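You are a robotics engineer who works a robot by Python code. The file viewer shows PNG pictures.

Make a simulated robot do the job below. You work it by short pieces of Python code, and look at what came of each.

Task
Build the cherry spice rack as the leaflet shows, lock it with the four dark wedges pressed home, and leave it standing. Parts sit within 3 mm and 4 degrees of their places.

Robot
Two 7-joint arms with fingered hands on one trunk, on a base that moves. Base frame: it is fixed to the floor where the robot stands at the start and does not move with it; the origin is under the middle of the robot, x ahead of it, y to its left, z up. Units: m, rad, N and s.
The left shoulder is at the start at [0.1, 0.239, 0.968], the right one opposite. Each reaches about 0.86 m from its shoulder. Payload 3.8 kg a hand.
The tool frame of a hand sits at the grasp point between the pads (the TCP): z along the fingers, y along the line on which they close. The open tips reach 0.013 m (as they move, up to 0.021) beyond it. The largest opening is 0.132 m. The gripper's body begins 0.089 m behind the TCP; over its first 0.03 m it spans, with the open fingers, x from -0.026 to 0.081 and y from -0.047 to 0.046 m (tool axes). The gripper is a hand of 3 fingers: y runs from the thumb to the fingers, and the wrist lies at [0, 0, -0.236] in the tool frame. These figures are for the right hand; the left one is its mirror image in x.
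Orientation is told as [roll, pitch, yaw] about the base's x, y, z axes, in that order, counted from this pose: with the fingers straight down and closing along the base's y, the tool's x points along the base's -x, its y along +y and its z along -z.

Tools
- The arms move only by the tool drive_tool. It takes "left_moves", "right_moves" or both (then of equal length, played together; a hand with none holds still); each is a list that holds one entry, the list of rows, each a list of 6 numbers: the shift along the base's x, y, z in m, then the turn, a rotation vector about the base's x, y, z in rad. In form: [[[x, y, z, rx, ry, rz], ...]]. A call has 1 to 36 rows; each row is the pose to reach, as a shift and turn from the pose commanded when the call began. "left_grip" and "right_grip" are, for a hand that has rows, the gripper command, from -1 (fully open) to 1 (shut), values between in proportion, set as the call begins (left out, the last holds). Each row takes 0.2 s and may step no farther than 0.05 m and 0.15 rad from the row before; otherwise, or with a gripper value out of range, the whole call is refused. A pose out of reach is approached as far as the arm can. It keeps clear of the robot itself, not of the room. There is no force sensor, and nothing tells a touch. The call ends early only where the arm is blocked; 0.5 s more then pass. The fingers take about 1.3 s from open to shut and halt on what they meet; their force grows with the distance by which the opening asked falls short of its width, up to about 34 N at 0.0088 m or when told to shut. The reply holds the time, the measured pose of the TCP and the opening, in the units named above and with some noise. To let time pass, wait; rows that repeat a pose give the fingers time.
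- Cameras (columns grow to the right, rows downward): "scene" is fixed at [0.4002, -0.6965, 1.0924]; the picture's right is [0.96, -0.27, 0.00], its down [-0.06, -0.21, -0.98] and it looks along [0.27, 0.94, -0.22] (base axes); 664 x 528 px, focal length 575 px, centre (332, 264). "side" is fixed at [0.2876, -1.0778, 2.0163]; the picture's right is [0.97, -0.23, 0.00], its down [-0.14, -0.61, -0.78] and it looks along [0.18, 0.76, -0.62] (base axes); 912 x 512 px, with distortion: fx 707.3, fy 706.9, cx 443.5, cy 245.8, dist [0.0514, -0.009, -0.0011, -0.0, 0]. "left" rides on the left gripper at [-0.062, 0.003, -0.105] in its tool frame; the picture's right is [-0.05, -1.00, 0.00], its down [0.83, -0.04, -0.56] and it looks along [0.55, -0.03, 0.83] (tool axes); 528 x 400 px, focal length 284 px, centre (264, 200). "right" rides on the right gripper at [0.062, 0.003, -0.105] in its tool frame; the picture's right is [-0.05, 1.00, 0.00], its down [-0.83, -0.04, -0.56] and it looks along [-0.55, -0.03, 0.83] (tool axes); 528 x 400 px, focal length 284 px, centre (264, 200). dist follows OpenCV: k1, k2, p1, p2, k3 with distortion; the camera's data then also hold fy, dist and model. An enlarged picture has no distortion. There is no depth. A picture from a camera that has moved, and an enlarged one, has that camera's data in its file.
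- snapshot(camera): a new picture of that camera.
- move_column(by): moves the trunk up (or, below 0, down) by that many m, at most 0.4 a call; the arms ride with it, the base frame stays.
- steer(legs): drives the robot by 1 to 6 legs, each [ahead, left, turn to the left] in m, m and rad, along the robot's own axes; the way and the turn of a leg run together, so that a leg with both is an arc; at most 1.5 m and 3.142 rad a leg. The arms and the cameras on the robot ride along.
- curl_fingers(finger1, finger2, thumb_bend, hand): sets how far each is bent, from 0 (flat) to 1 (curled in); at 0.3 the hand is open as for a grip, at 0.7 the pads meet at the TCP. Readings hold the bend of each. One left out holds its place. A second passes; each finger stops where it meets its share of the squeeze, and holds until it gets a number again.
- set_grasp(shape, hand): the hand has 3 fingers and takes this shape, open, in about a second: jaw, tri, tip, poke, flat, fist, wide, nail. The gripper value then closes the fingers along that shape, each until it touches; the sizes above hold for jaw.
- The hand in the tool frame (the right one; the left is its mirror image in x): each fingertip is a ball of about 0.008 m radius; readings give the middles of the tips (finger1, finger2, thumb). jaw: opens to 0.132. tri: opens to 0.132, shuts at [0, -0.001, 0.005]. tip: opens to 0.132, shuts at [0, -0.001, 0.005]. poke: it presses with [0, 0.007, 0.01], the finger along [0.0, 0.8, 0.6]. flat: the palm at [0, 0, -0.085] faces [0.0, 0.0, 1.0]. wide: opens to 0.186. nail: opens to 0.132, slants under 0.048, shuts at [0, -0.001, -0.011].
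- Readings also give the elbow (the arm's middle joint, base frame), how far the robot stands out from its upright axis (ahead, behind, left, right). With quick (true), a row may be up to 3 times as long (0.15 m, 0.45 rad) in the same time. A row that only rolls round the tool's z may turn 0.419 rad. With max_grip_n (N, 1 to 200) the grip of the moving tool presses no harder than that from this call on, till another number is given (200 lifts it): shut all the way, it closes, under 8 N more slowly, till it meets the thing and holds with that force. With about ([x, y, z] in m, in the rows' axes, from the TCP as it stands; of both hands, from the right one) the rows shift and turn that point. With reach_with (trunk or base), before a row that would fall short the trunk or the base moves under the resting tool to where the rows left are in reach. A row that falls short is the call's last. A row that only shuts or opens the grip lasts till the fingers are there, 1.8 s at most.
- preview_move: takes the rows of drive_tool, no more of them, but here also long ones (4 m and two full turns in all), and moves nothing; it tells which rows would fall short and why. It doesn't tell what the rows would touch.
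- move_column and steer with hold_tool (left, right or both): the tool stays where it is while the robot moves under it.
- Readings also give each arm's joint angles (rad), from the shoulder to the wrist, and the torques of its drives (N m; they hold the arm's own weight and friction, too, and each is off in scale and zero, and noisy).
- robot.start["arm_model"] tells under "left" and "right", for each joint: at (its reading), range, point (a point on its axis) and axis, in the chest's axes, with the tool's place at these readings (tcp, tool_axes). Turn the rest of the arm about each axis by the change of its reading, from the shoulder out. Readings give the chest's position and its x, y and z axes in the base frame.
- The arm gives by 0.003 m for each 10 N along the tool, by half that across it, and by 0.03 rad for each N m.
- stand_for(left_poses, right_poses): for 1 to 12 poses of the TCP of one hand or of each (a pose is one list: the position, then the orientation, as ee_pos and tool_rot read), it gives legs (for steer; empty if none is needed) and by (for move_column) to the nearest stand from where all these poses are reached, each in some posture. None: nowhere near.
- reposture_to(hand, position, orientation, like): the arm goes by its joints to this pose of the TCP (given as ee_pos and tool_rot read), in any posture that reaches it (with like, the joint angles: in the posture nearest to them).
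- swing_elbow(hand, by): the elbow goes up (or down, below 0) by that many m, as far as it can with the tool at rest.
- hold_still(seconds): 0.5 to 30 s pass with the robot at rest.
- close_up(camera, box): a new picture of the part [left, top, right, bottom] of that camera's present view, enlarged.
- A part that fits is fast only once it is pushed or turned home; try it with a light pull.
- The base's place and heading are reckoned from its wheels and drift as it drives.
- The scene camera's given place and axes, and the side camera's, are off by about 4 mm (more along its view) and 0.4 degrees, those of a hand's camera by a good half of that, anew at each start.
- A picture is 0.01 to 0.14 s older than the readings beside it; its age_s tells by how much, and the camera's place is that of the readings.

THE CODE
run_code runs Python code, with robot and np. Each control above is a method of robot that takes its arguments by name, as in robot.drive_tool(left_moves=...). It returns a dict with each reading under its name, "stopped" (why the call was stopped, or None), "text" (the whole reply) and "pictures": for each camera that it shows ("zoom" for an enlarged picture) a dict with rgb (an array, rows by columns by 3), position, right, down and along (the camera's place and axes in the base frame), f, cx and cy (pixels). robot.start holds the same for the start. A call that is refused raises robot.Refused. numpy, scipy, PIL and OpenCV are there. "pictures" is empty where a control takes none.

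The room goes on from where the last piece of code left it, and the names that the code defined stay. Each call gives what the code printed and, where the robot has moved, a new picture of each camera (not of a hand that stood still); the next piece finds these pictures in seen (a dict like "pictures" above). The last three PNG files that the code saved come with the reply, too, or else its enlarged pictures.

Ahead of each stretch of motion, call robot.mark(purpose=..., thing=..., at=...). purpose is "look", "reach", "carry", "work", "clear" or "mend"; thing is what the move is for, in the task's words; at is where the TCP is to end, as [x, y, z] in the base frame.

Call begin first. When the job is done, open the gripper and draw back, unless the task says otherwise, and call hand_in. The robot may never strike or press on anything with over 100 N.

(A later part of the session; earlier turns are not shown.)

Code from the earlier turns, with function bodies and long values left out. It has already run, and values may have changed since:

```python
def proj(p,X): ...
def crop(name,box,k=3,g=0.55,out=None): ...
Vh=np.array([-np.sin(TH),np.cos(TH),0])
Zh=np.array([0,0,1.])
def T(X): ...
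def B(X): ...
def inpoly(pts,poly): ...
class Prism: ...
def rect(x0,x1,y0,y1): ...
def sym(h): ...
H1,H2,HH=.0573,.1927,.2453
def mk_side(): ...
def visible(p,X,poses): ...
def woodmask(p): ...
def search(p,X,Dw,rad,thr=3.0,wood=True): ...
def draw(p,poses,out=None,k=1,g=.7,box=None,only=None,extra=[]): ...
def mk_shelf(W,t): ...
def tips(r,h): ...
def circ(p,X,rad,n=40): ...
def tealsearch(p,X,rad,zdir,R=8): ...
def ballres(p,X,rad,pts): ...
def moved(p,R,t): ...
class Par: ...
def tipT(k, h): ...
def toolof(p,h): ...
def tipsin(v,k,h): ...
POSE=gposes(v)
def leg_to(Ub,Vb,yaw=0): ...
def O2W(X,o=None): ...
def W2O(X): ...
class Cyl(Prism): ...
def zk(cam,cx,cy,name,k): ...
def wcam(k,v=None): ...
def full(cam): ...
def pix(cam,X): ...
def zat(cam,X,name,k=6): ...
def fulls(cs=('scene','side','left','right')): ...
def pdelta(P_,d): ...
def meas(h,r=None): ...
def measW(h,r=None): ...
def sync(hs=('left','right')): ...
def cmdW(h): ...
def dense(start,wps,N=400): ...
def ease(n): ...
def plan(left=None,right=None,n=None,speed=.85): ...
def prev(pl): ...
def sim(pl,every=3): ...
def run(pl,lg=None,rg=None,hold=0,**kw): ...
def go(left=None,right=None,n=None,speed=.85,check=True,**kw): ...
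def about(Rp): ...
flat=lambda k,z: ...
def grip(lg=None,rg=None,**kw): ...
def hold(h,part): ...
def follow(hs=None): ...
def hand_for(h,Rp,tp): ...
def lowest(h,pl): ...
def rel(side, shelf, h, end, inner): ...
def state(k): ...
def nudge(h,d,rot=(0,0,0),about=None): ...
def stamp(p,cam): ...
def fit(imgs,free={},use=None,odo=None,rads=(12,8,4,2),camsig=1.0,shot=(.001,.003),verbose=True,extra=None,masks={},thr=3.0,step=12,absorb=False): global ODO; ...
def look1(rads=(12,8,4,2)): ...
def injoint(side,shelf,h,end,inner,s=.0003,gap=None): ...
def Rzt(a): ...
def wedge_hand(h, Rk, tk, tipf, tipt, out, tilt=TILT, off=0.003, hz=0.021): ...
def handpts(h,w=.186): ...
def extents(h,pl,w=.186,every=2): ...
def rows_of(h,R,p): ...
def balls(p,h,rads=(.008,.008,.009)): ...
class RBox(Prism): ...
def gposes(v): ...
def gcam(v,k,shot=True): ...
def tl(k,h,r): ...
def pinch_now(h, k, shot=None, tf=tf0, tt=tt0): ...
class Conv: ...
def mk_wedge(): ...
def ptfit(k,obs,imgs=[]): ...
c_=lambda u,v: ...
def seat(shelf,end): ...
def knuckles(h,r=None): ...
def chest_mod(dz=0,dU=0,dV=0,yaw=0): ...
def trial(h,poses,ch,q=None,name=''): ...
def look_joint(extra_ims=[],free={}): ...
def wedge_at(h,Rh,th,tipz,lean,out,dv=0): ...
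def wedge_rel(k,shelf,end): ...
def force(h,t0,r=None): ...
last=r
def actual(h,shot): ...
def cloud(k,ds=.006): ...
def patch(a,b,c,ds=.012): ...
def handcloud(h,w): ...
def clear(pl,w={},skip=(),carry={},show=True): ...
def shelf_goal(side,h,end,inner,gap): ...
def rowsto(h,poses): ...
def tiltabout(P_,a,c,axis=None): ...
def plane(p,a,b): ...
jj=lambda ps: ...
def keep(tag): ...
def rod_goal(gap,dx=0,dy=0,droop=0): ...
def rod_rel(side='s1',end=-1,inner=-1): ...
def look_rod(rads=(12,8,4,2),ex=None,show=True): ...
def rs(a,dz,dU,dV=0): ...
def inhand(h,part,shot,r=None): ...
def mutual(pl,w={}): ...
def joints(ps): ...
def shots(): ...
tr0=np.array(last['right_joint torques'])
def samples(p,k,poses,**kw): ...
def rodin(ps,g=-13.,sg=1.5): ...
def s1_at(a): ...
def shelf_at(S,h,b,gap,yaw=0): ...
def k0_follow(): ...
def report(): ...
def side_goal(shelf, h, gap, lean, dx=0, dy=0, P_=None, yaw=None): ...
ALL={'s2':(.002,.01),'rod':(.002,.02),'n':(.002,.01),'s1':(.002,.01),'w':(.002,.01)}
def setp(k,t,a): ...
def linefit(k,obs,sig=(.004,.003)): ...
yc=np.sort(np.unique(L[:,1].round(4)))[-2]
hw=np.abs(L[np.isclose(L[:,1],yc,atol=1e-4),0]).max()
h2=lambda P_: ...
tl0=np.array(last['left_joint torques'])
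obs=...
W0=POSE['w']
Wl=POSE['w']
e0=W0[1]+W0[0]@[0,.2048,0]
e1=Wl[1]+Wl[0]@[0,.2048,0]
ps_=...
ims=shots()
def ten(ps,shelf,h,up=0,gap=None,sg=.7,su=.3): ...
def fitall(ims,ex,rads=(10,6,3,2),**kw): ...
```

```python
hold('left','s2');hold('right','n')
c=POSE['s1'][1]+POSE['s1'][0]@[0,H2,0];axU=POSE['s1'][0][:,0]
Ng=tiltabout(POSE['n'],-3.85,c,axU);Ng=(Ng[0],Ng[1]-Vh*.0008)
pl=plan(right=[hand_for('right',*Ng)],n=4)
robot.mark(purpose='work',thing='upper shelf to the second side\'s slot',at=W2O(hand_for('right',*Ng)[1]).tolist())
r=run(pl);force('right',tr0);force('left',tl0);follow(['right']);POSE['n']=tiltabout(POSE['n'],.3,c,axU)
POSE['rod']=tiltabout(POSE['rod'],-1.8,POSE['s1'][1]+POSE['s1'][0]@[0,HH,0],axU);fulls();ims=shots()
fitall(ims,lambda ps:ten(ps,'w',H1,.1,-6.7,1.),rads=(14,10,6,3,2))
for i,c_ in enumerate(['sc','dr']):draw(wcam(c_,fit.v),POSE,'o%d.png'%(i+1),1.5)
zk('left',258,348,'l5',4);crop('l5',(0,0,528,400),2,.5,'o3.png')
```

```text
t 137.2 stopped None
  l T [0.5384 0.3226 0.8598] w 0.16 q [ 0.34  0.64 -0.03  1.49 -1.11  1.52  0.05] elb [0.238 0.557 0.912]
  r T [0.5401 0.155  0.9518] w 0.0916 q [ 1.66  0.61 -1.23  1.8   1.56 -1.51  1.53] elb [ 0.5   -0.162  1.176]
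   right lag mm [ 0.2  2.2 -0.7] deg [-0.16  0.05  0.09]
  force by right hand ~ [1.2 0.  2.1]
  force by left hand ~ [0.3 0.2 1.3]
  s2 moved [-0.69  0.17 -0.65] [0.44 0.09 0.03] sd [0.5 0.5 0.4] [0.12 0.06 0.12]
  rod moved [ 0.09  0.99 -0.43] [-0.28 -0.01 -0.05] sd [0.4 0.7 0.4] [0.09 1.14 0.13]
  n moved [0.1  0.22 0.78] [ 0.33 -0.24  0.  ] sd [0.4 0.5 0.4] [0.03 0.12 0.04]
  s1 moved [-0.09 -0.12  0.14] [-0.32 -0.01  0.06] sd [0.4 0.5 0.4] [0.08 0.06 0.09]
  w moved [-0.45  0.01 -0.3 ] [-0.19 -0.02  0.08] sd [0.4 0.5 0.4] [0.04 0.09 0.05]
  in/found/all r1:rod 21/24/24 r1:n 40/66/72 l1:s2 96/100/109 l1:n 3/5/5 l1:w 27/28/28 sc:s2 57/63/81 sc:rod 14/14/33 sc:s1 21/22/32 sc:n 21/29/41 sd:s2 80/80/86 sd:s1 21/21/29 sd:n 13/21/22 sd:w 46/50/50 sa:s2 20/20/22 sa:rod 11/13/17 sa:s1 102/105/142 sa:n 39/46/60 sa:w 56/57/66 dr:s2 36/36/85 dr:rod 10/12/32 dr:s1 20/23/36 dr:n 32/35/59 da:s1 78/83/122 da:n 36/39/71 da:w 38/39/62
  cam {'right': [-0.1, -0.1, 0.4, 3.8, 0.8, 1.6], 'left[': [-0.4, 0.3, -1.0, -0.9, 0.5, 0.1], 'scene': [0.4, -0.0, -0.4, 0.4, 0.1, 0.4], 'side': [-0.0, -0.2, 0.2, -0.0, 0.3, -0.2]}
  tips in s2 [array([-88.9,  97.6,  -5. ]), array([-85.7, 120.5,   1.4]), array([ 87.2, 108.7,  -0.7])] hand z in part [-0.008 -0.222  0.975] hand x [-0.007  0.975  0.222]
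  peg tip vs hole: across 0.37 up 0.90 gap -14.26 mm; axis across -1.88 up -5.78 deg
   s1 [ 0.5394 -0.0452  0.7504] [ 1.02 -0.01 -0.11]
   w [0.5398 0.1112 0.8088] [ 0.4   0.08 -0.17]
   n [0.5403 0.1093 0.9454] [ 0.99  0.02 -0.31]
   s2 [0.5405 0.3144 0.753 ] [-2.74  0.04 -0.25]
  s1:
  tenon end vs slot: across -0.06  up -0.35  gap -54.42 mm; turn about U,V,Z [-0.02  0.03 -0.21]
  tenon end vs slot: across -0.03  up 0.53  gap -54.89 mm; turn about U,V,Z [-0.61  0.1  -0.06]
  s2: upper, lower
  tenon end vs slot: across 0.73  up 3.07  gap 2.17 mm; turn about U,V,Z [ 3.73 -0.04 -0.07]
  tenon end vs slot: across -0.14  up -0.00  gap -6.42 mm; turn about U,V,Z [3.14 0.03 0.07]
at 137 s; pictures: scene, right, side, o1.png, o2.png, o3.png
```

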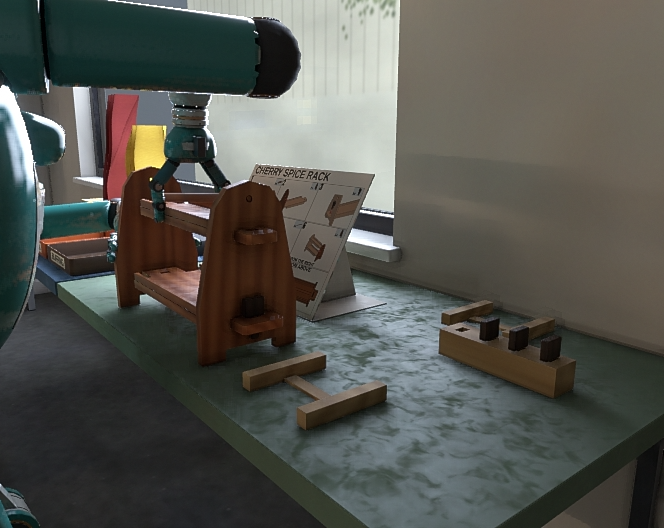

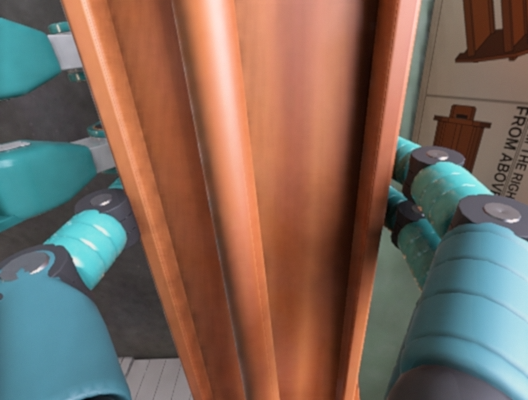

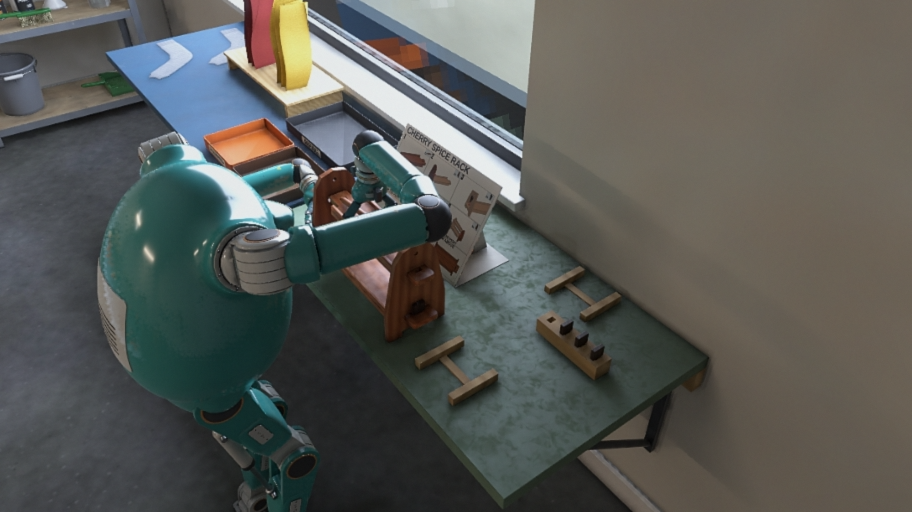

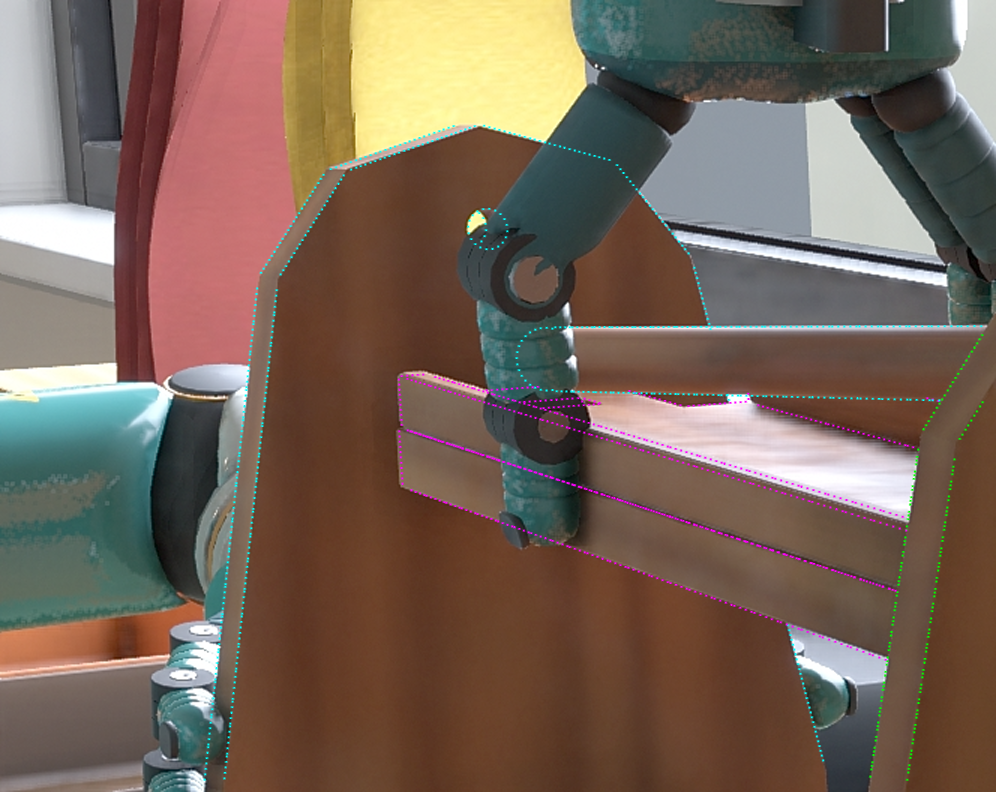

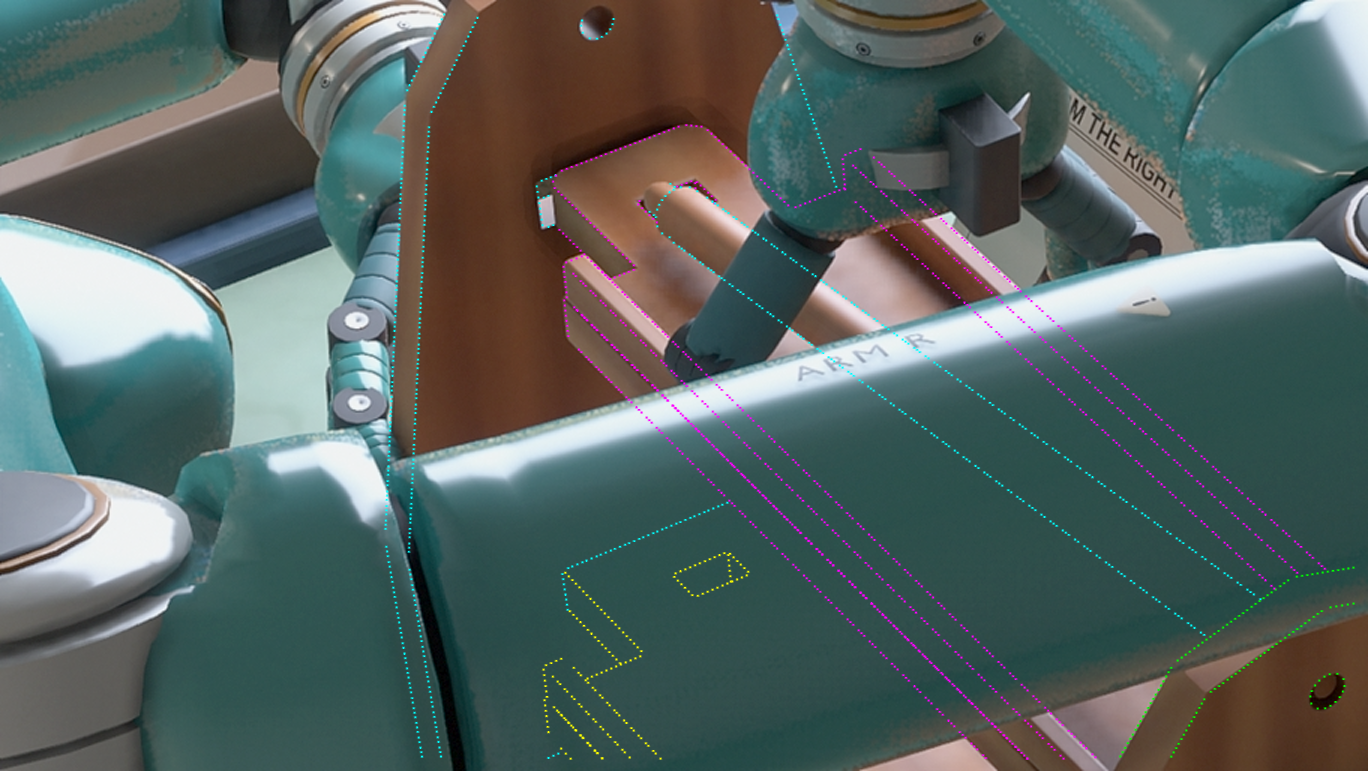

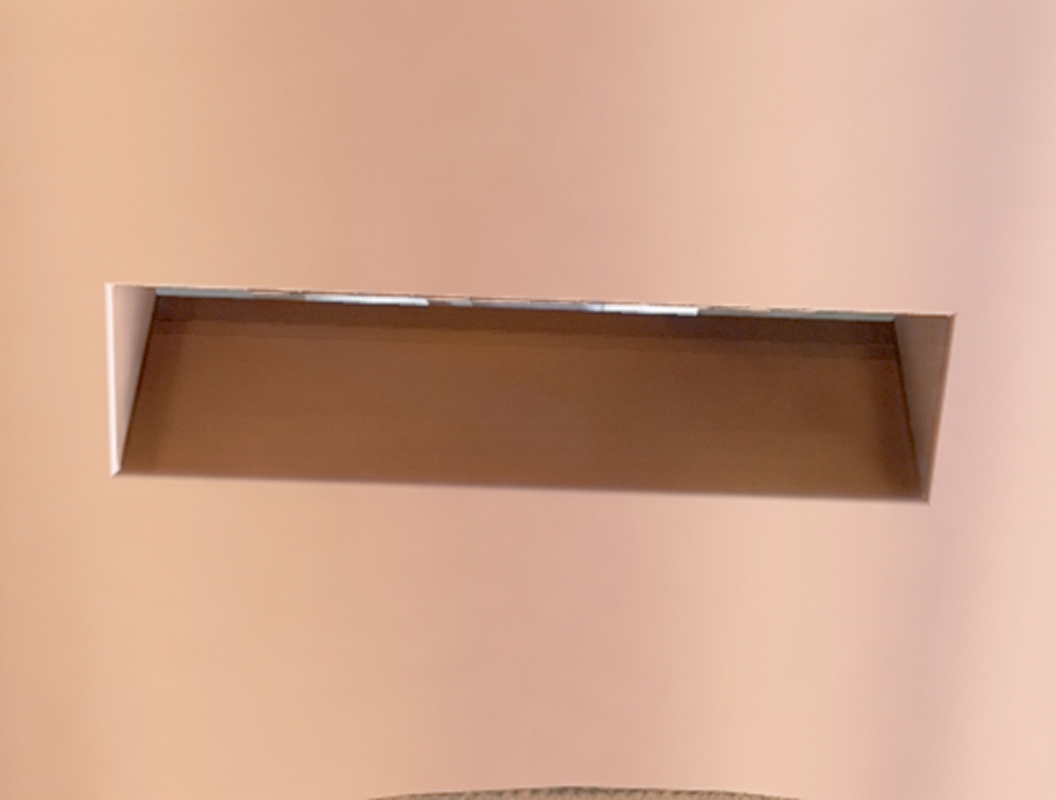

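```python
hold('left','s2');hold('right','n')
Ng=tiltabout(POSE['n'],-.5,c,axU);Ng=tiltabout(Ng,.1,c,Zh)
print(T(hand_for('right',*Ng)[1]-cmdW('right')[1])*1e3)
r=run(rowsto('right',[hand_for('right',*Ng)]));follow(['right']);fulls();ims=shots()
e=POSE['n'][1]+POSE['n'][0]@[0,.18,0];ims+=[zat('scene',e,'se',6)]
fitall(ims,lambda ps:ten(ps,'w',H1,.1,-6.5,1.),rads=(8,4,2))
u=proj(wcam('dr',fit.v),e)[0].astype(int);draw(wcam('dr',fit.v),POSE,'o1.png',5,box=(u[0]-110,u[1]-80,u[0]+110,u[1]+80))
draw(wcam('se',fit.v),POSE,'o2.png',2)
zk('left',258,340,'l5',6);crop('l5',(0,100,528,300),2,.5,'o3.png')
```

```text
[-0.3461  0.0792 -1.7311]
t 137.8 stopped None
  l T [0.5385 0.3227 0.8601] w 0.16 q [ 0.34  0.64 -0.03  1.49 -1.11  1.52  0.05] elb [0.238 0.557 0.912]
  r T [0.5386 0.1549 0.9506] w 0.0916 q [ 1.66  0.61 -1.23  1.8   1.56 -1.51  1.53] elb [ 0.501 -0.164  1.176]
   right lag mm [-0.9  2.  -0.2] deg [ 0.34  0.05 -0.13]
  s2 moved [0.31 0.3  0.1 ] [-0.12  0.   -0.01] sd [0.5 0.5 0.4] [0.12 0.06 0.1 ]
  rod moved [-0.03  0.26  0.15] [0.01 0.   0.  ] sd [0.4 0.6 0.4] [0.08 1.14 0.13]
  n moved [-0.21 -0.35 -0.47] [-0.28  0.14  0.09] sd [0.4 0.5 0.4] [0.03 0.09 0.04]
  s1 moved [0.02 0.   0.05] [0.02 0.01 0.02] sd [0.4 0.5 0.4] [0.08 0.06 0.09]
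  w moved [0.17 0.07 0.04] [ 0.02 -0.02 -0.03] sd [0.4 0.5 0.4] [0.04 0.1  0.05]
  in/found/all r1:rod 21/24/24 r1:n 41/60/72 l1:s2 96/100/109 l1:w 28/28/28 sc:s2 64/70/91 sc:rod 14/15/33 sc:s1 24/25/32 sc:n 27/33/43 sd:s2 80/80/86 sd:s1 21/21/29 sd:n 14/21/23 sd:w 48/49/49 sa:s2 22/23/27 sa:rod 11/12/17 sa:s1 102/105/142 sa:n 38/46/59 sa:w 53/56/66 dr:s2 41/42/93 dr:rod 12/12/32 dr:s1 22/25/38 dr:n 30/30/55 da:s1 81/84/123 da:n 34/36/70 da:w 36/37/62 se:s2 70/77/101 se:rod 15/15/34 se:s1 23/23/27 se:n 28/35/47
  cam {'right': [-0.6, -0.2, 0.6, 1.2, -0.9, 1.8], 'left[': [-0.1, 0.1, -1.6, -2.4, 0.7, 0.1], 'scene': [0.3, -0.1, -0.2, 0.2, 0.2, 0.3], 'side': [0.1, -0.1, -0.1, 0.1, 0.2, -0.2]}
  tips in s2 [array([-90.4,  97.1,  -5.6]), array([-85.7, 120.6,   1.5]), array([ 87.2, 108.8,  -0.7])] hand z in part [-0.008 -0.222  0.975] hand x [-0.007  0.975  0.222]
  peg tip vs hole: across 0.28 up 0.96 gap -13.90 mm; axis across -1.86 up -5.79 deg
   s1 [ 0.5394 -0.0452  0.7504] [ 1.04 -0.   -0.09]
   w [0.54   0.1113 0.8089] [ 0.43  0.06 -0.21]
   n [0.5398 0.1089 0.9436] [ 0.21  0.16 -0.13]
   s2 [0.5409 0.3147 0.7531] [-2.85  0.05 -0.26]
  s1:
  tenon end vs slot: across 0.04  up 0.57  gap -54.70 mm; turn about U,V,Z [-0.83  0.16 -0.04]
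  tenon end vs slot: across -0.03  up 0.46  gap -54.80 mm; turn about U,V,Z [-0.61  0.06 -0.12]
  s2: upper, lower
  tenon end vs slot: across -0.74  up -1.72  gap 2.95 mm; turn about U,V,Z [3.07 0.1  0.12]
  tenon end vs slot: across -0.17  up 0.01  gap -6.07 mm; turn about U,V,Z [3.28 0.   0.05]
at 138 s; pictures: scene, side, o1.png, o2.png, o3.png
```

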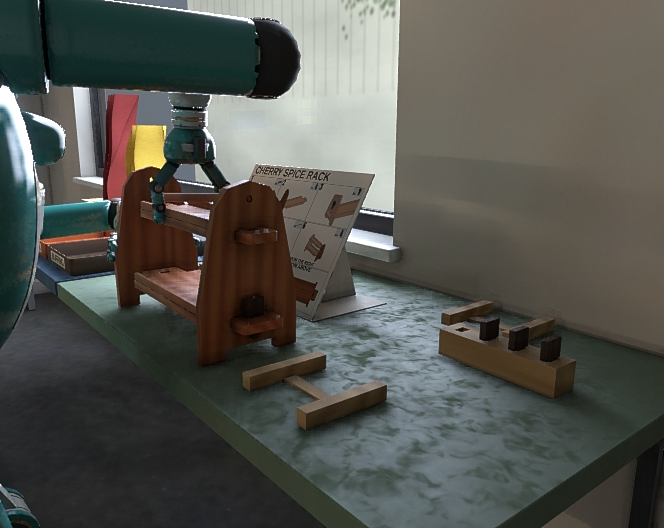

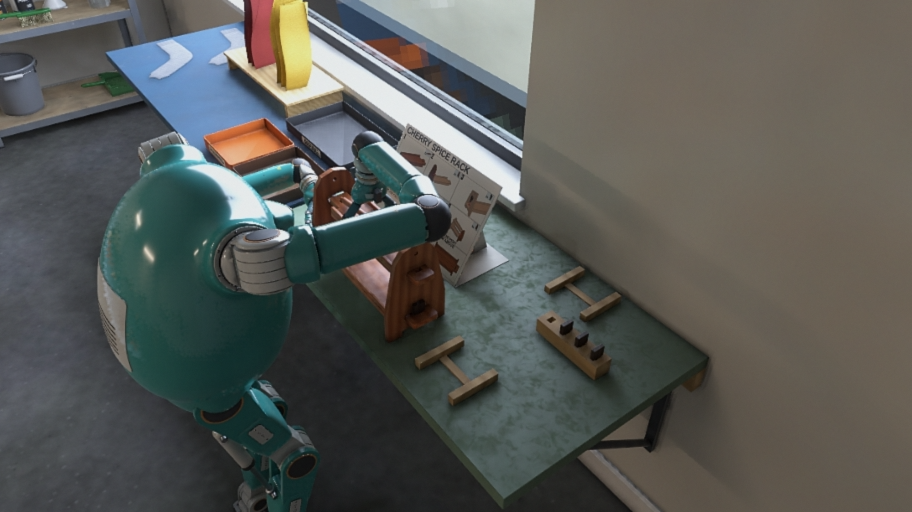

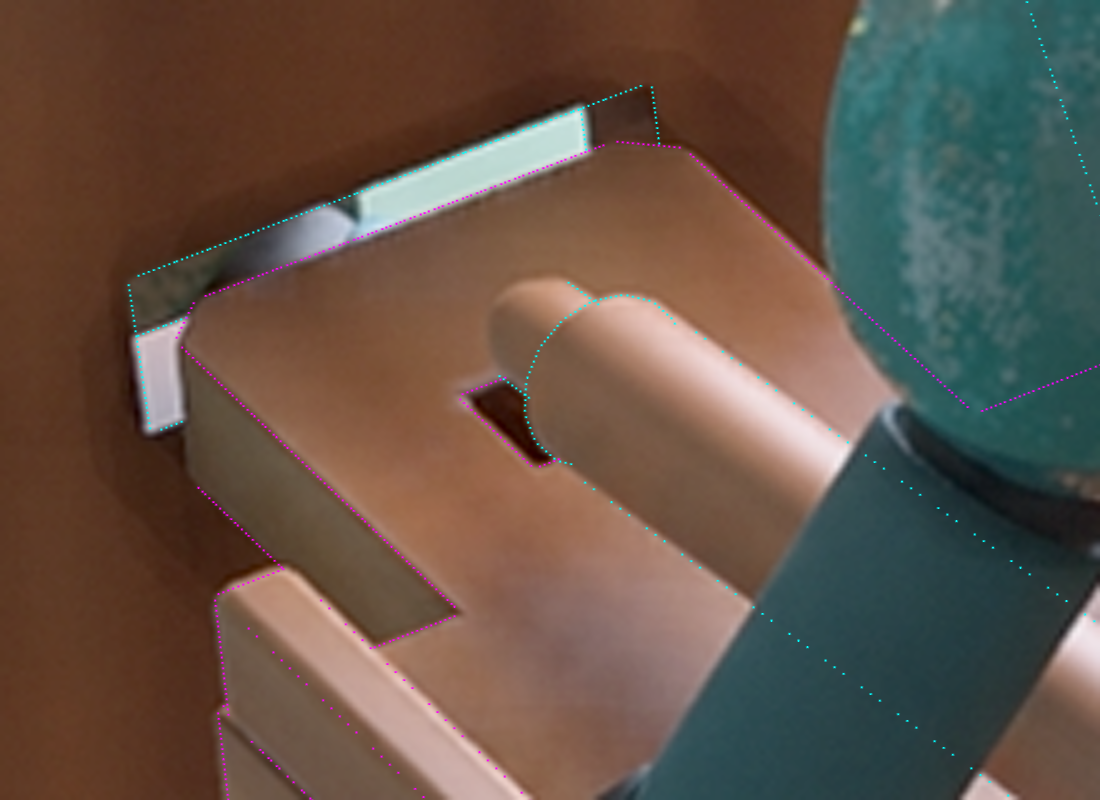

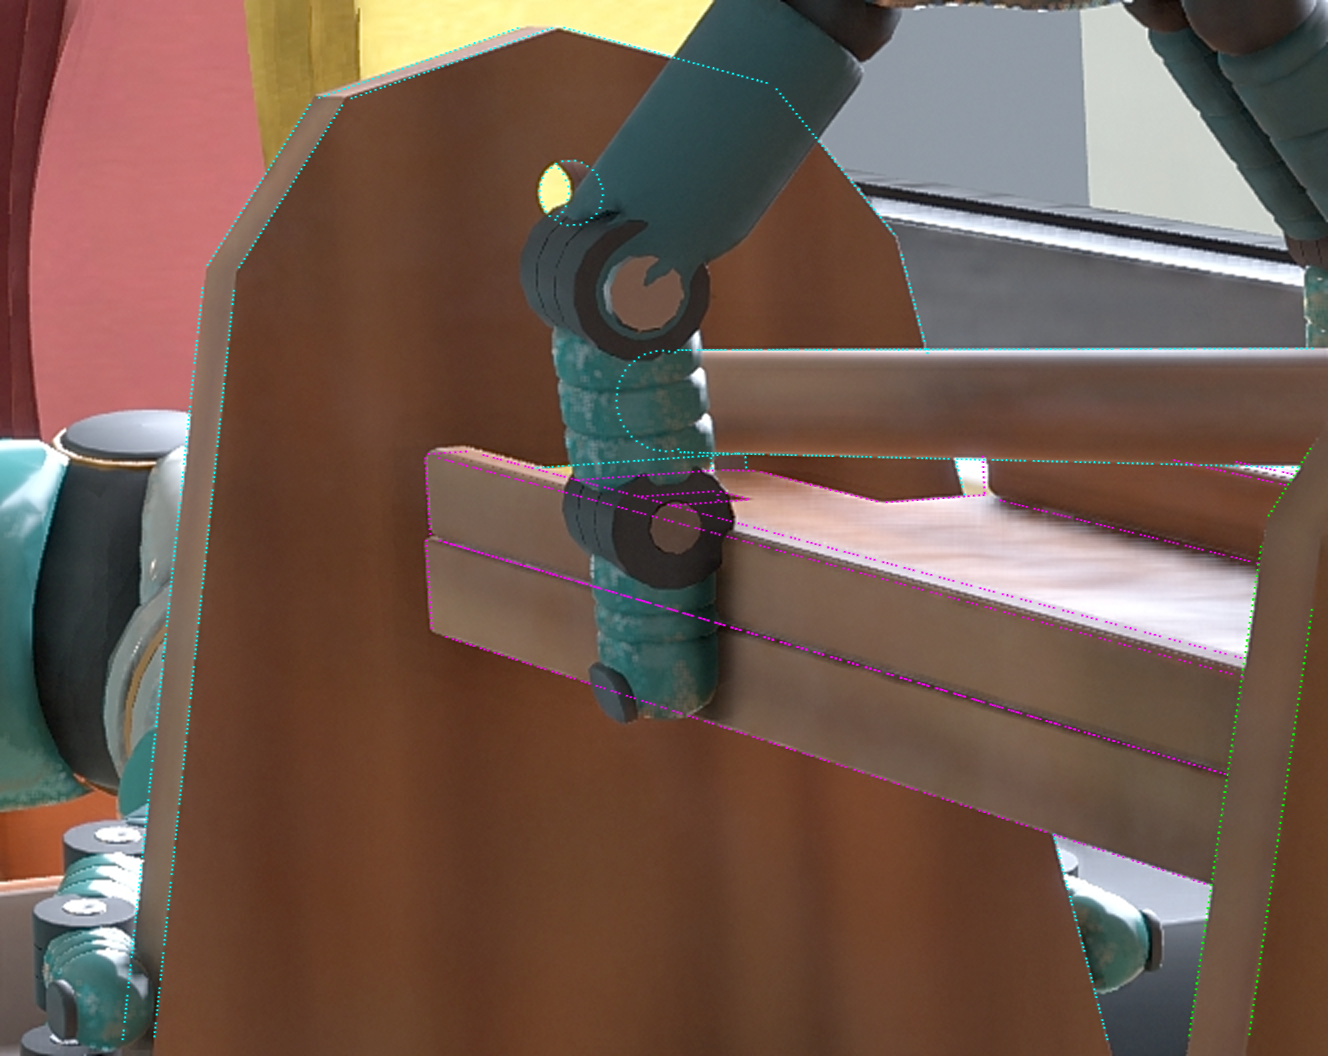

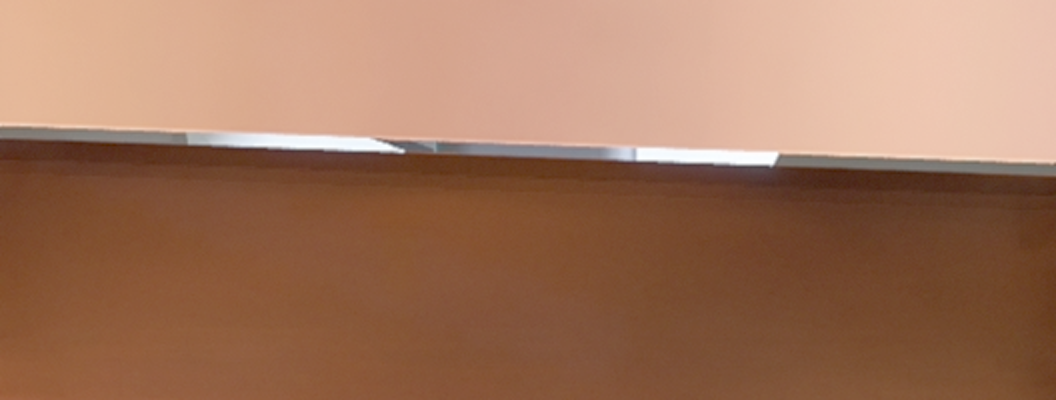

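```python
hold('left','s2');hold('right','n')
Ng=tiltabout(POSE['n'],.25,c,axU);Ng=tiltabout(Ng,-.08,c,Zh)
m=POSE['s2'][1]+POSE['s2'][0]@[0,H1,.0045];G2=tiltabout(POSE['s2'],.6,m,POSE['s2'][0][:,0]);G2=(G2[0],G2[1]-Vh*.0004)
print(T(hand_for('right',*Ng)[1]-cmdW('right')[1])*1e3,T(hand_for('left',*G2)[1]-cmdW('left')[1])*1e3)
pl=rowsto('right',[hand_for('right',*Ng)]);pl.update(rowsto('left',[hand_for('left',*G2)]))
r=run(pl);follow();fulls();ims=shots();ims+=[zat('scene',e,'se',6)]
fitall(ims,lambda ps:ten(ps,'w',H1,.1,-6.7,1.),rads=(8,4,2))
u=proj(wcam('dr',fit.v),e)[0].astype(int);draw(wcam('dr',fit.v),POSE,'o1.png',5,box=(u[0]-110,u[1]-80,u[0]+110,u[1]+80))
u=proj(wcam('se',fit.v),e)[0].astype(int);draw(wcam('se',fit.v),POSE,'o2.png',5,box=(u[0]-130,u[1]-70,u[0]+130,u[1]+90))
```

```text
[ 0.2769 -0.0383  0.8656] [-0.0023 -0.9153  0.0416]
t 138.3 stopped None
  l T [0.5388 0.3209 0.8606] w 0.1601 q [ 0.34  0.65 -0.03  1.5  -1.12  1.51  0.06] elb [0.242 0.557 0.914]
  r T [0.5401 0.155  0.9508] w 0.0916 q [ 1.66  0.61 -1.23  1.8   1.56 -1.51  1.53] elb [ 0.5   -0.164  1.177]
   right lag mm [ 0.4  2.1 -0.8] deg [ 0.09  0.05 -0.05]
   left lag mm [0.5 0.5 0.9] deg [-0.07 -0.04  0.08]
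  s2 moved [ 0.08  0.63 -0.63] [ 0.25  0.09 -0.01] sd [0.5 0.5 0.4] [0.12 0.06 0.11]
  rod moved [ 0.06  0.31 -0.51] [-0.09 -0.01 -0.03] sd [0.4 0.7 0.4] [0.08 1.14 0.13]
  n moved [-0.23  0.03 -0.4 ] [-0.09  0.09  0.04] sd [0.4 0.5 0.4] [0.03 0.09 0.04]
  s1 moved [-0.06 -0.05 -0.24] [-0.06  0.02 -0.04] sd [0.4 0.5 0.4] [0.08 0.06 0.09]
  w moved [ 0.03  0.03 -0.41] [-0.06  0.06 -0.02] sd [0.4 0.5 0.4] [0.04 0.1  0.05]
  in/found/all r1:rod 20/24/24 r1:n 42/62/72 l1:s2 97/99/109 l1:w 14/16/16 sc:s2 62/64/86 sc:rod 12/15/33 sc:s1 24/25/32 sc:n 30/33/43 sd:s2 77/77/86 sd:s1 20/20/29 sd:n 21/21/23 sd:w 48/50/50 sa:s2 22/22/24 sa:rod 14/14/17 sa:s1 102/105/142 sa:n 37/45/59 sa:w 54/55/66 dr:s2 42/42/92 dr:rod 10/11/32 dr:s1 23/26/38 dr:n 29/30/55 da:s1 75/82/122 da:n 38/38/70 da:w 38/39/62 se:s2 66/73/97 se:rod 13/14/34 se:s1 21/21/27 se:n 34/34/47
  cam {'right': [-1.0, -0.2, 0.5, 1.0, -1.3, 1.1], 'left[': [0.2, 1.0, -0.7, -4.8, 1.6, 0.3], 'scene': [0.2, 0.0, -0.1, 0.1, 0.3, 0.2], 'side': [0.1, -0.1, -0.1, 0.0, 0.2, -0.2]}
  tips in s2 [array([-90.2,  97.1,  -5.5]), array([-85.8, 119.7,   1.2]), array([ 87.4, 108.8,  -0.8])] hand z in part [-0.007 -0.22   0.975] hand x [-0.007  0.976  0.22 ]
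  peg tip vs hole: across 0.26 up 0.94 gap -13.79 mm; axis across -1.87 up -5.82 deg
   s1 [ 0.5393 -0.0452  0.7502] [ 0.98  0.02 -0.12]
   w [0.54   0.1113 0.8084] [ 0.37  0.11 -0.22]
   n [0.5398 0.109  0.9439] [ 0.37  0.24 -0.17]
   s2 [0.5409 0.3155 0.7525] [-2.01  0.14 -0.27]
  s1:
  tenon end vs slot: across -0.07  up 0.49  gap -54.83 mm; turn about U,V,Z [-0.61  0.23 -0.04]
  tenon end vs slot: across 0.01  up 0.45  gap -54.78 mm; turn about U,V,Z [-0.61  0.1  -0.1 ]
  s2: upper, lower
  tenon end vs slot: across -1.00  up -0.15  gap 0.98 mm; turn about U,V,Z [2.38 0.1  0.1 ]
  tenon end vs slot: across -0.24  up -0.01  gap -6.12 mm; turn about U,V,Z [ 2.37 -0.03  0.04]
at 138 s; pictures: scene, side, o1.png, o2.png
```

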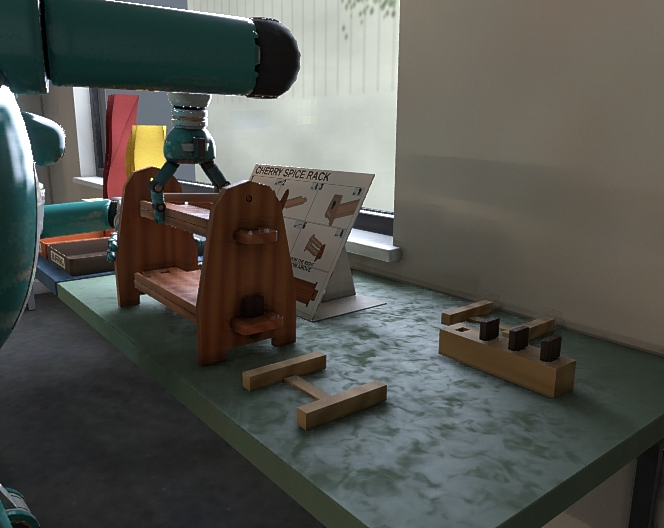

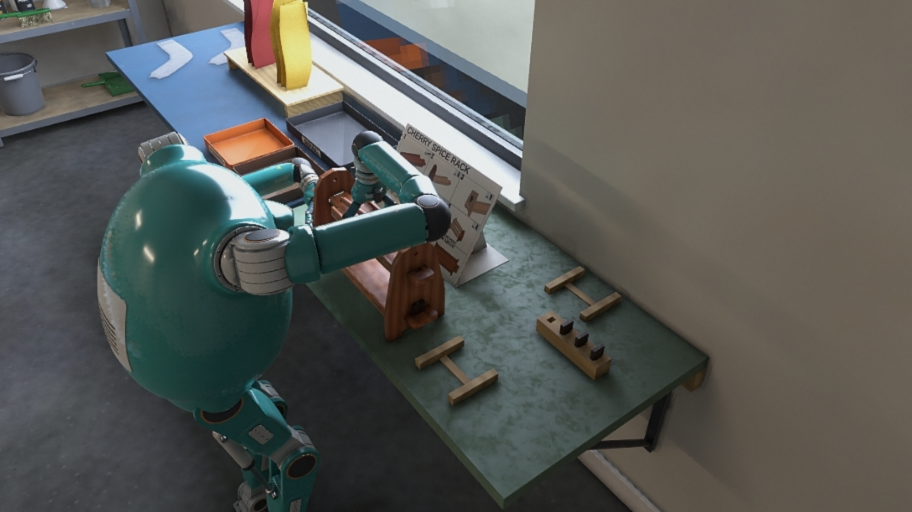

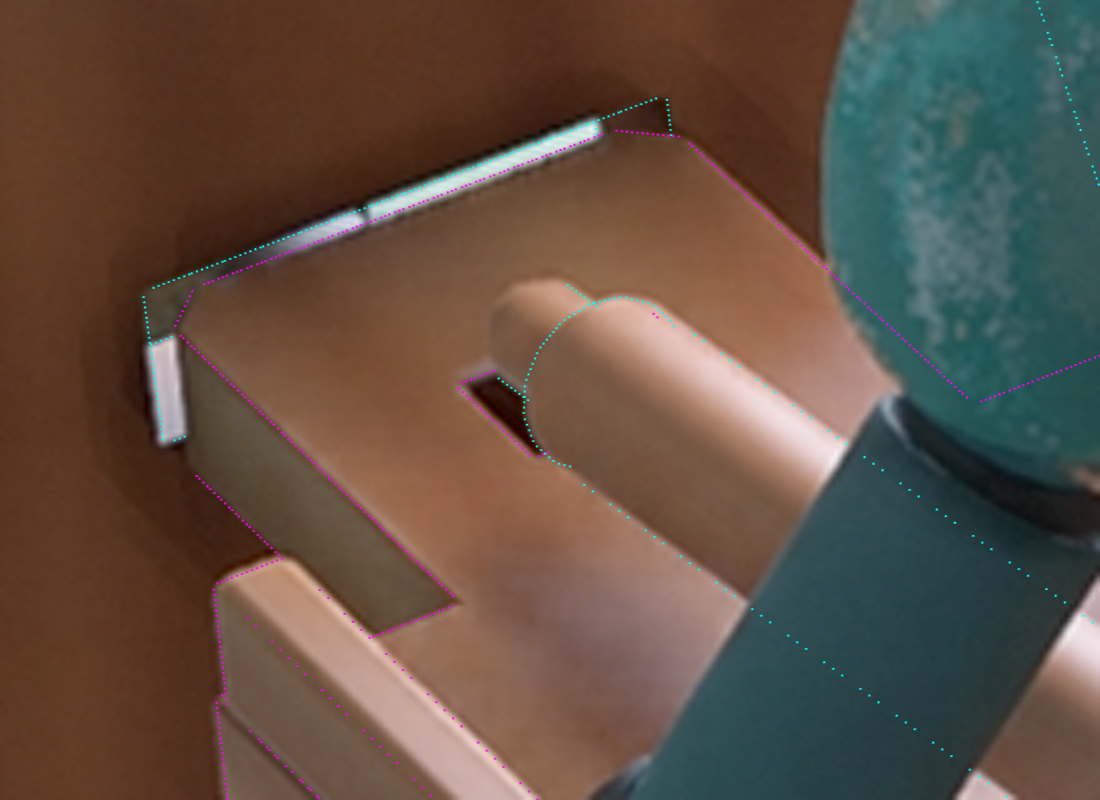

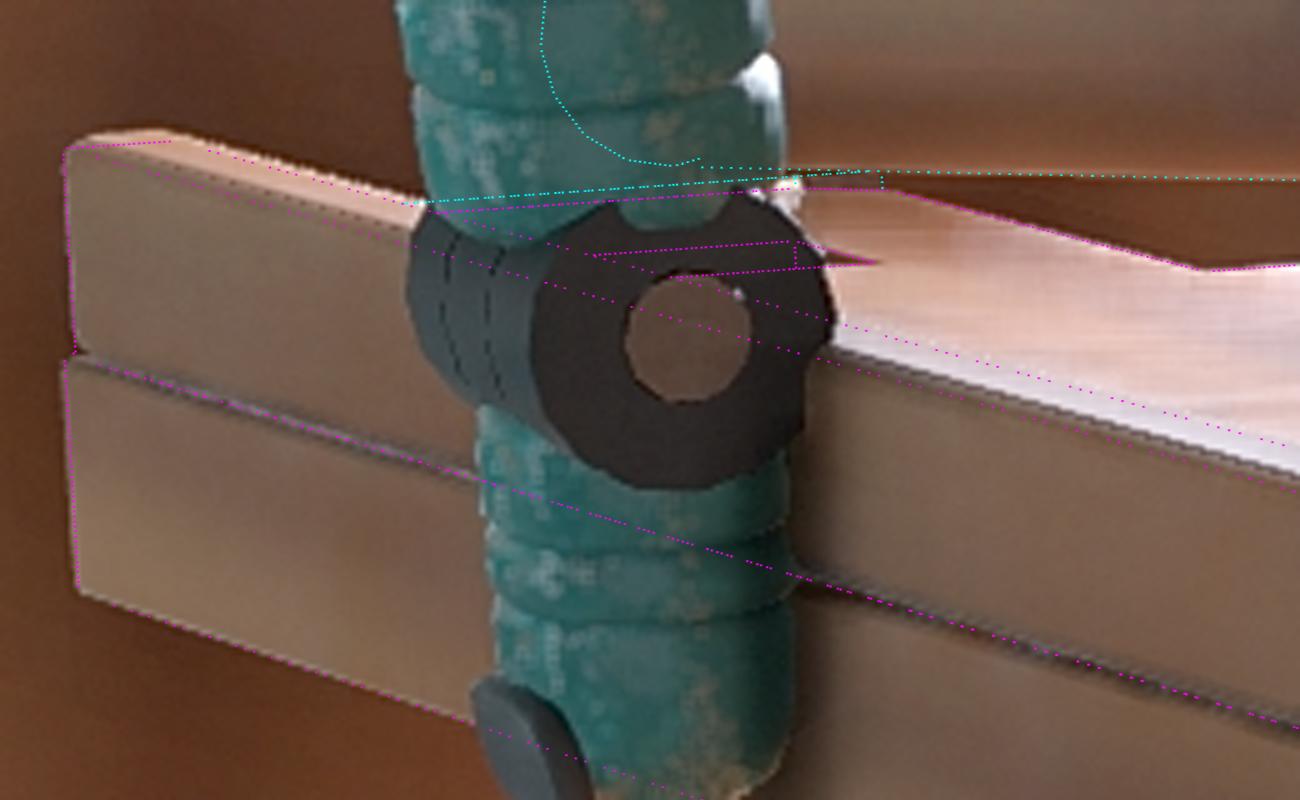

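```python
hold('left','s2');hold('right','n')
m=POSE['s2'][1]+POSE['s2'][0]@[0,H1,.0045];ax2=POSE['s2'][0][:,0]
def g2(a,v,u=0,z=0):
    G=tiltabout(POSE['s2'],a,m,ax2);return hand_for('left',G[0],G[1]+B([u,-v,z])*1e-3)
ps_=[g2(.5,.4,-.2),g2(1.1,1,-.3),g2(1.7,2.2,-.3)]
robot.mark(purpose='work',thing='second side onto the upper tenon',at=W2O(ps_[-1][1]).tolist())
tl1=np.array(last['left_joint torques'])
r=run(rowsto('left',ps_));force('left',tl1);follow(['left']);fulls();ims=shots();ims+=[zat('scene',e,'se',6)]
fitall(ims,lambda ps:ten(ps,'w',H1,0,-8.5,2.),rads=(10,6,3,2))
u=proj(wcam('dr',fit.v),e)[0].astype(int);draw(wcam('dr',fit.v),POSE,'o1.png',5,box=(u[0]-110,u[1]-80,u[0]+110,u[1]+80))
zk('left',258,348,'l5',4);draw(wcam('l5',fit.v),POSE,'o2.png',2,g=.5)
```

```text
t 139.1 stopped None
  l T [0.5391 0.3181 0.8599] w 0.1601 q [ 0.34  0.66 -0.04  1.52 -1.14  1.5   0.08] elb [0.237 0.557 0.917]
  r T [0.5402 0.155  0.9506] w 0.0916 q [ 1.66  0.61 -1.23  1.8   1.56 -1.51  1.53] elb [ 0.501 -0.167  1.175]
   left lag mm [1.1 1.3 0.2] deg [-0.45 -0.02  0.09]
  force by left hand ~ [-1.2  0.5 -0.6]
  s2 moved [ 0.09  1.12 -0.11] [ 0.14 -0.03  0.02] sd [0.5 0.5 0.4] [0.12 0.06 0.11]
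  rod moved [ 0.09 -0.27 -0.11] [-0.01 -0.    0.  ] sd [0.4 0.7 0.4] [0.08 1.14 0.13]
  n moved [0.19 0.12 0.05] [ 0.09 -0.11 -0.01] sd [0.4 0.5 0.4] [0.03 0.09 0.04]
  s1 moved [ 0.16 -0.19 -0.03] [-0.04 -0.02 -0.02] sd [0.4 0.5 0.4] [0.08 0.06 0.09]
  w moved [-0.   -0.17 -0.07] [-0.02  0.01  0.04] sd [0.4 0.5 0.4] [0.04 0.09 0.05]
  in/found/all r1:rod 21/24/24 r1:n 42/62/72 l1:s2 93/93/102 l1:n 6/6/8 l1:w 28/28/28 sc:s2 60/62/86 sc:rod 15/15/33 sc:s1 26/27/34 sc:n 24/31/37 sd:s2 72/73/86 sd:s1 21/21/29 sd:n 11/21/22 sd:w 45/49/49 sa:s2 21/22/24 sa:rod 13/13/17 sa:s1 105/108/142 sa:n 38/46/58 sa:w 51/53/66 dr:s2 42/45/96 dr:rod 12/12/32 dr:s1 23/25/39 dr:n 20/21/46 da:s1 76/82/121 da:n 38/38/71 da:w 37/39/62 se:s2 67/73/97 se:rod 14/15/34 se:s1 22/22/27 se:n 25/32/41
  cam {'right': [-0.9, 0.1, 0.1, 1.4, -0.7, 0.8], 'left[': [-0.2, 0.5, -2.1, -4.5, -0.3, -0.3], 'scene': [0.4, 0.0, -0.3, 0.1, 0.3, 0.2], 'side': [0.1, -0.0, -0.1, -0.0, 0.3, -0.1]}
  tips in s2 [array([-90.2,  97.2,  -5.4]), array([-85.8, 119.9,   1.1]), array([ 87.4, 108.8,  -0.8])] hand z in part [-0.007 -0.213  0.977] hand x [-0.006  0.977  0.213]
  peg tip vs hole: across 0.28 up 0.88 gap -14.04 mm; axis across -1.89 up -5.79 deg
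   s1 [ 0.5395 -0.0454  0.7502] [ 0.94 -0.   -0.14]
   w [0.54   0.1112 0.8084] [ 0.35  0.12 -0.18]
   n [0.54   0.1091 0.9439] [ 0.45  0.13 -0.17]
   s2 [0.5407 0.3161 0.7525] [-0.17  0.1  -0.25]
  s1:
  tenon end vs slot: across 0.03  up 0.22  gap -54.66 mm; turn about U,V,Z [-0.48  0.14 -0.03]
  tenon end vs slot: across 0.03  up 0.44  gap -54.80 mm; turn about U,V,Z [-0.59  0.13 -0.04]
  s2: upper, lower
  tenon end vs slot: across -0.48  up 0.39  gap -4.69 mm; turn about U,V,Z [0.63 0.03 0.08]
  tenon end vs slot: across -0.15  up -0.12  gap -7.17 mm; turn about U,V,Z [0.52 0.02 0.07]
at 139 s; pictures: scene, side, o1.png, o2.png
```

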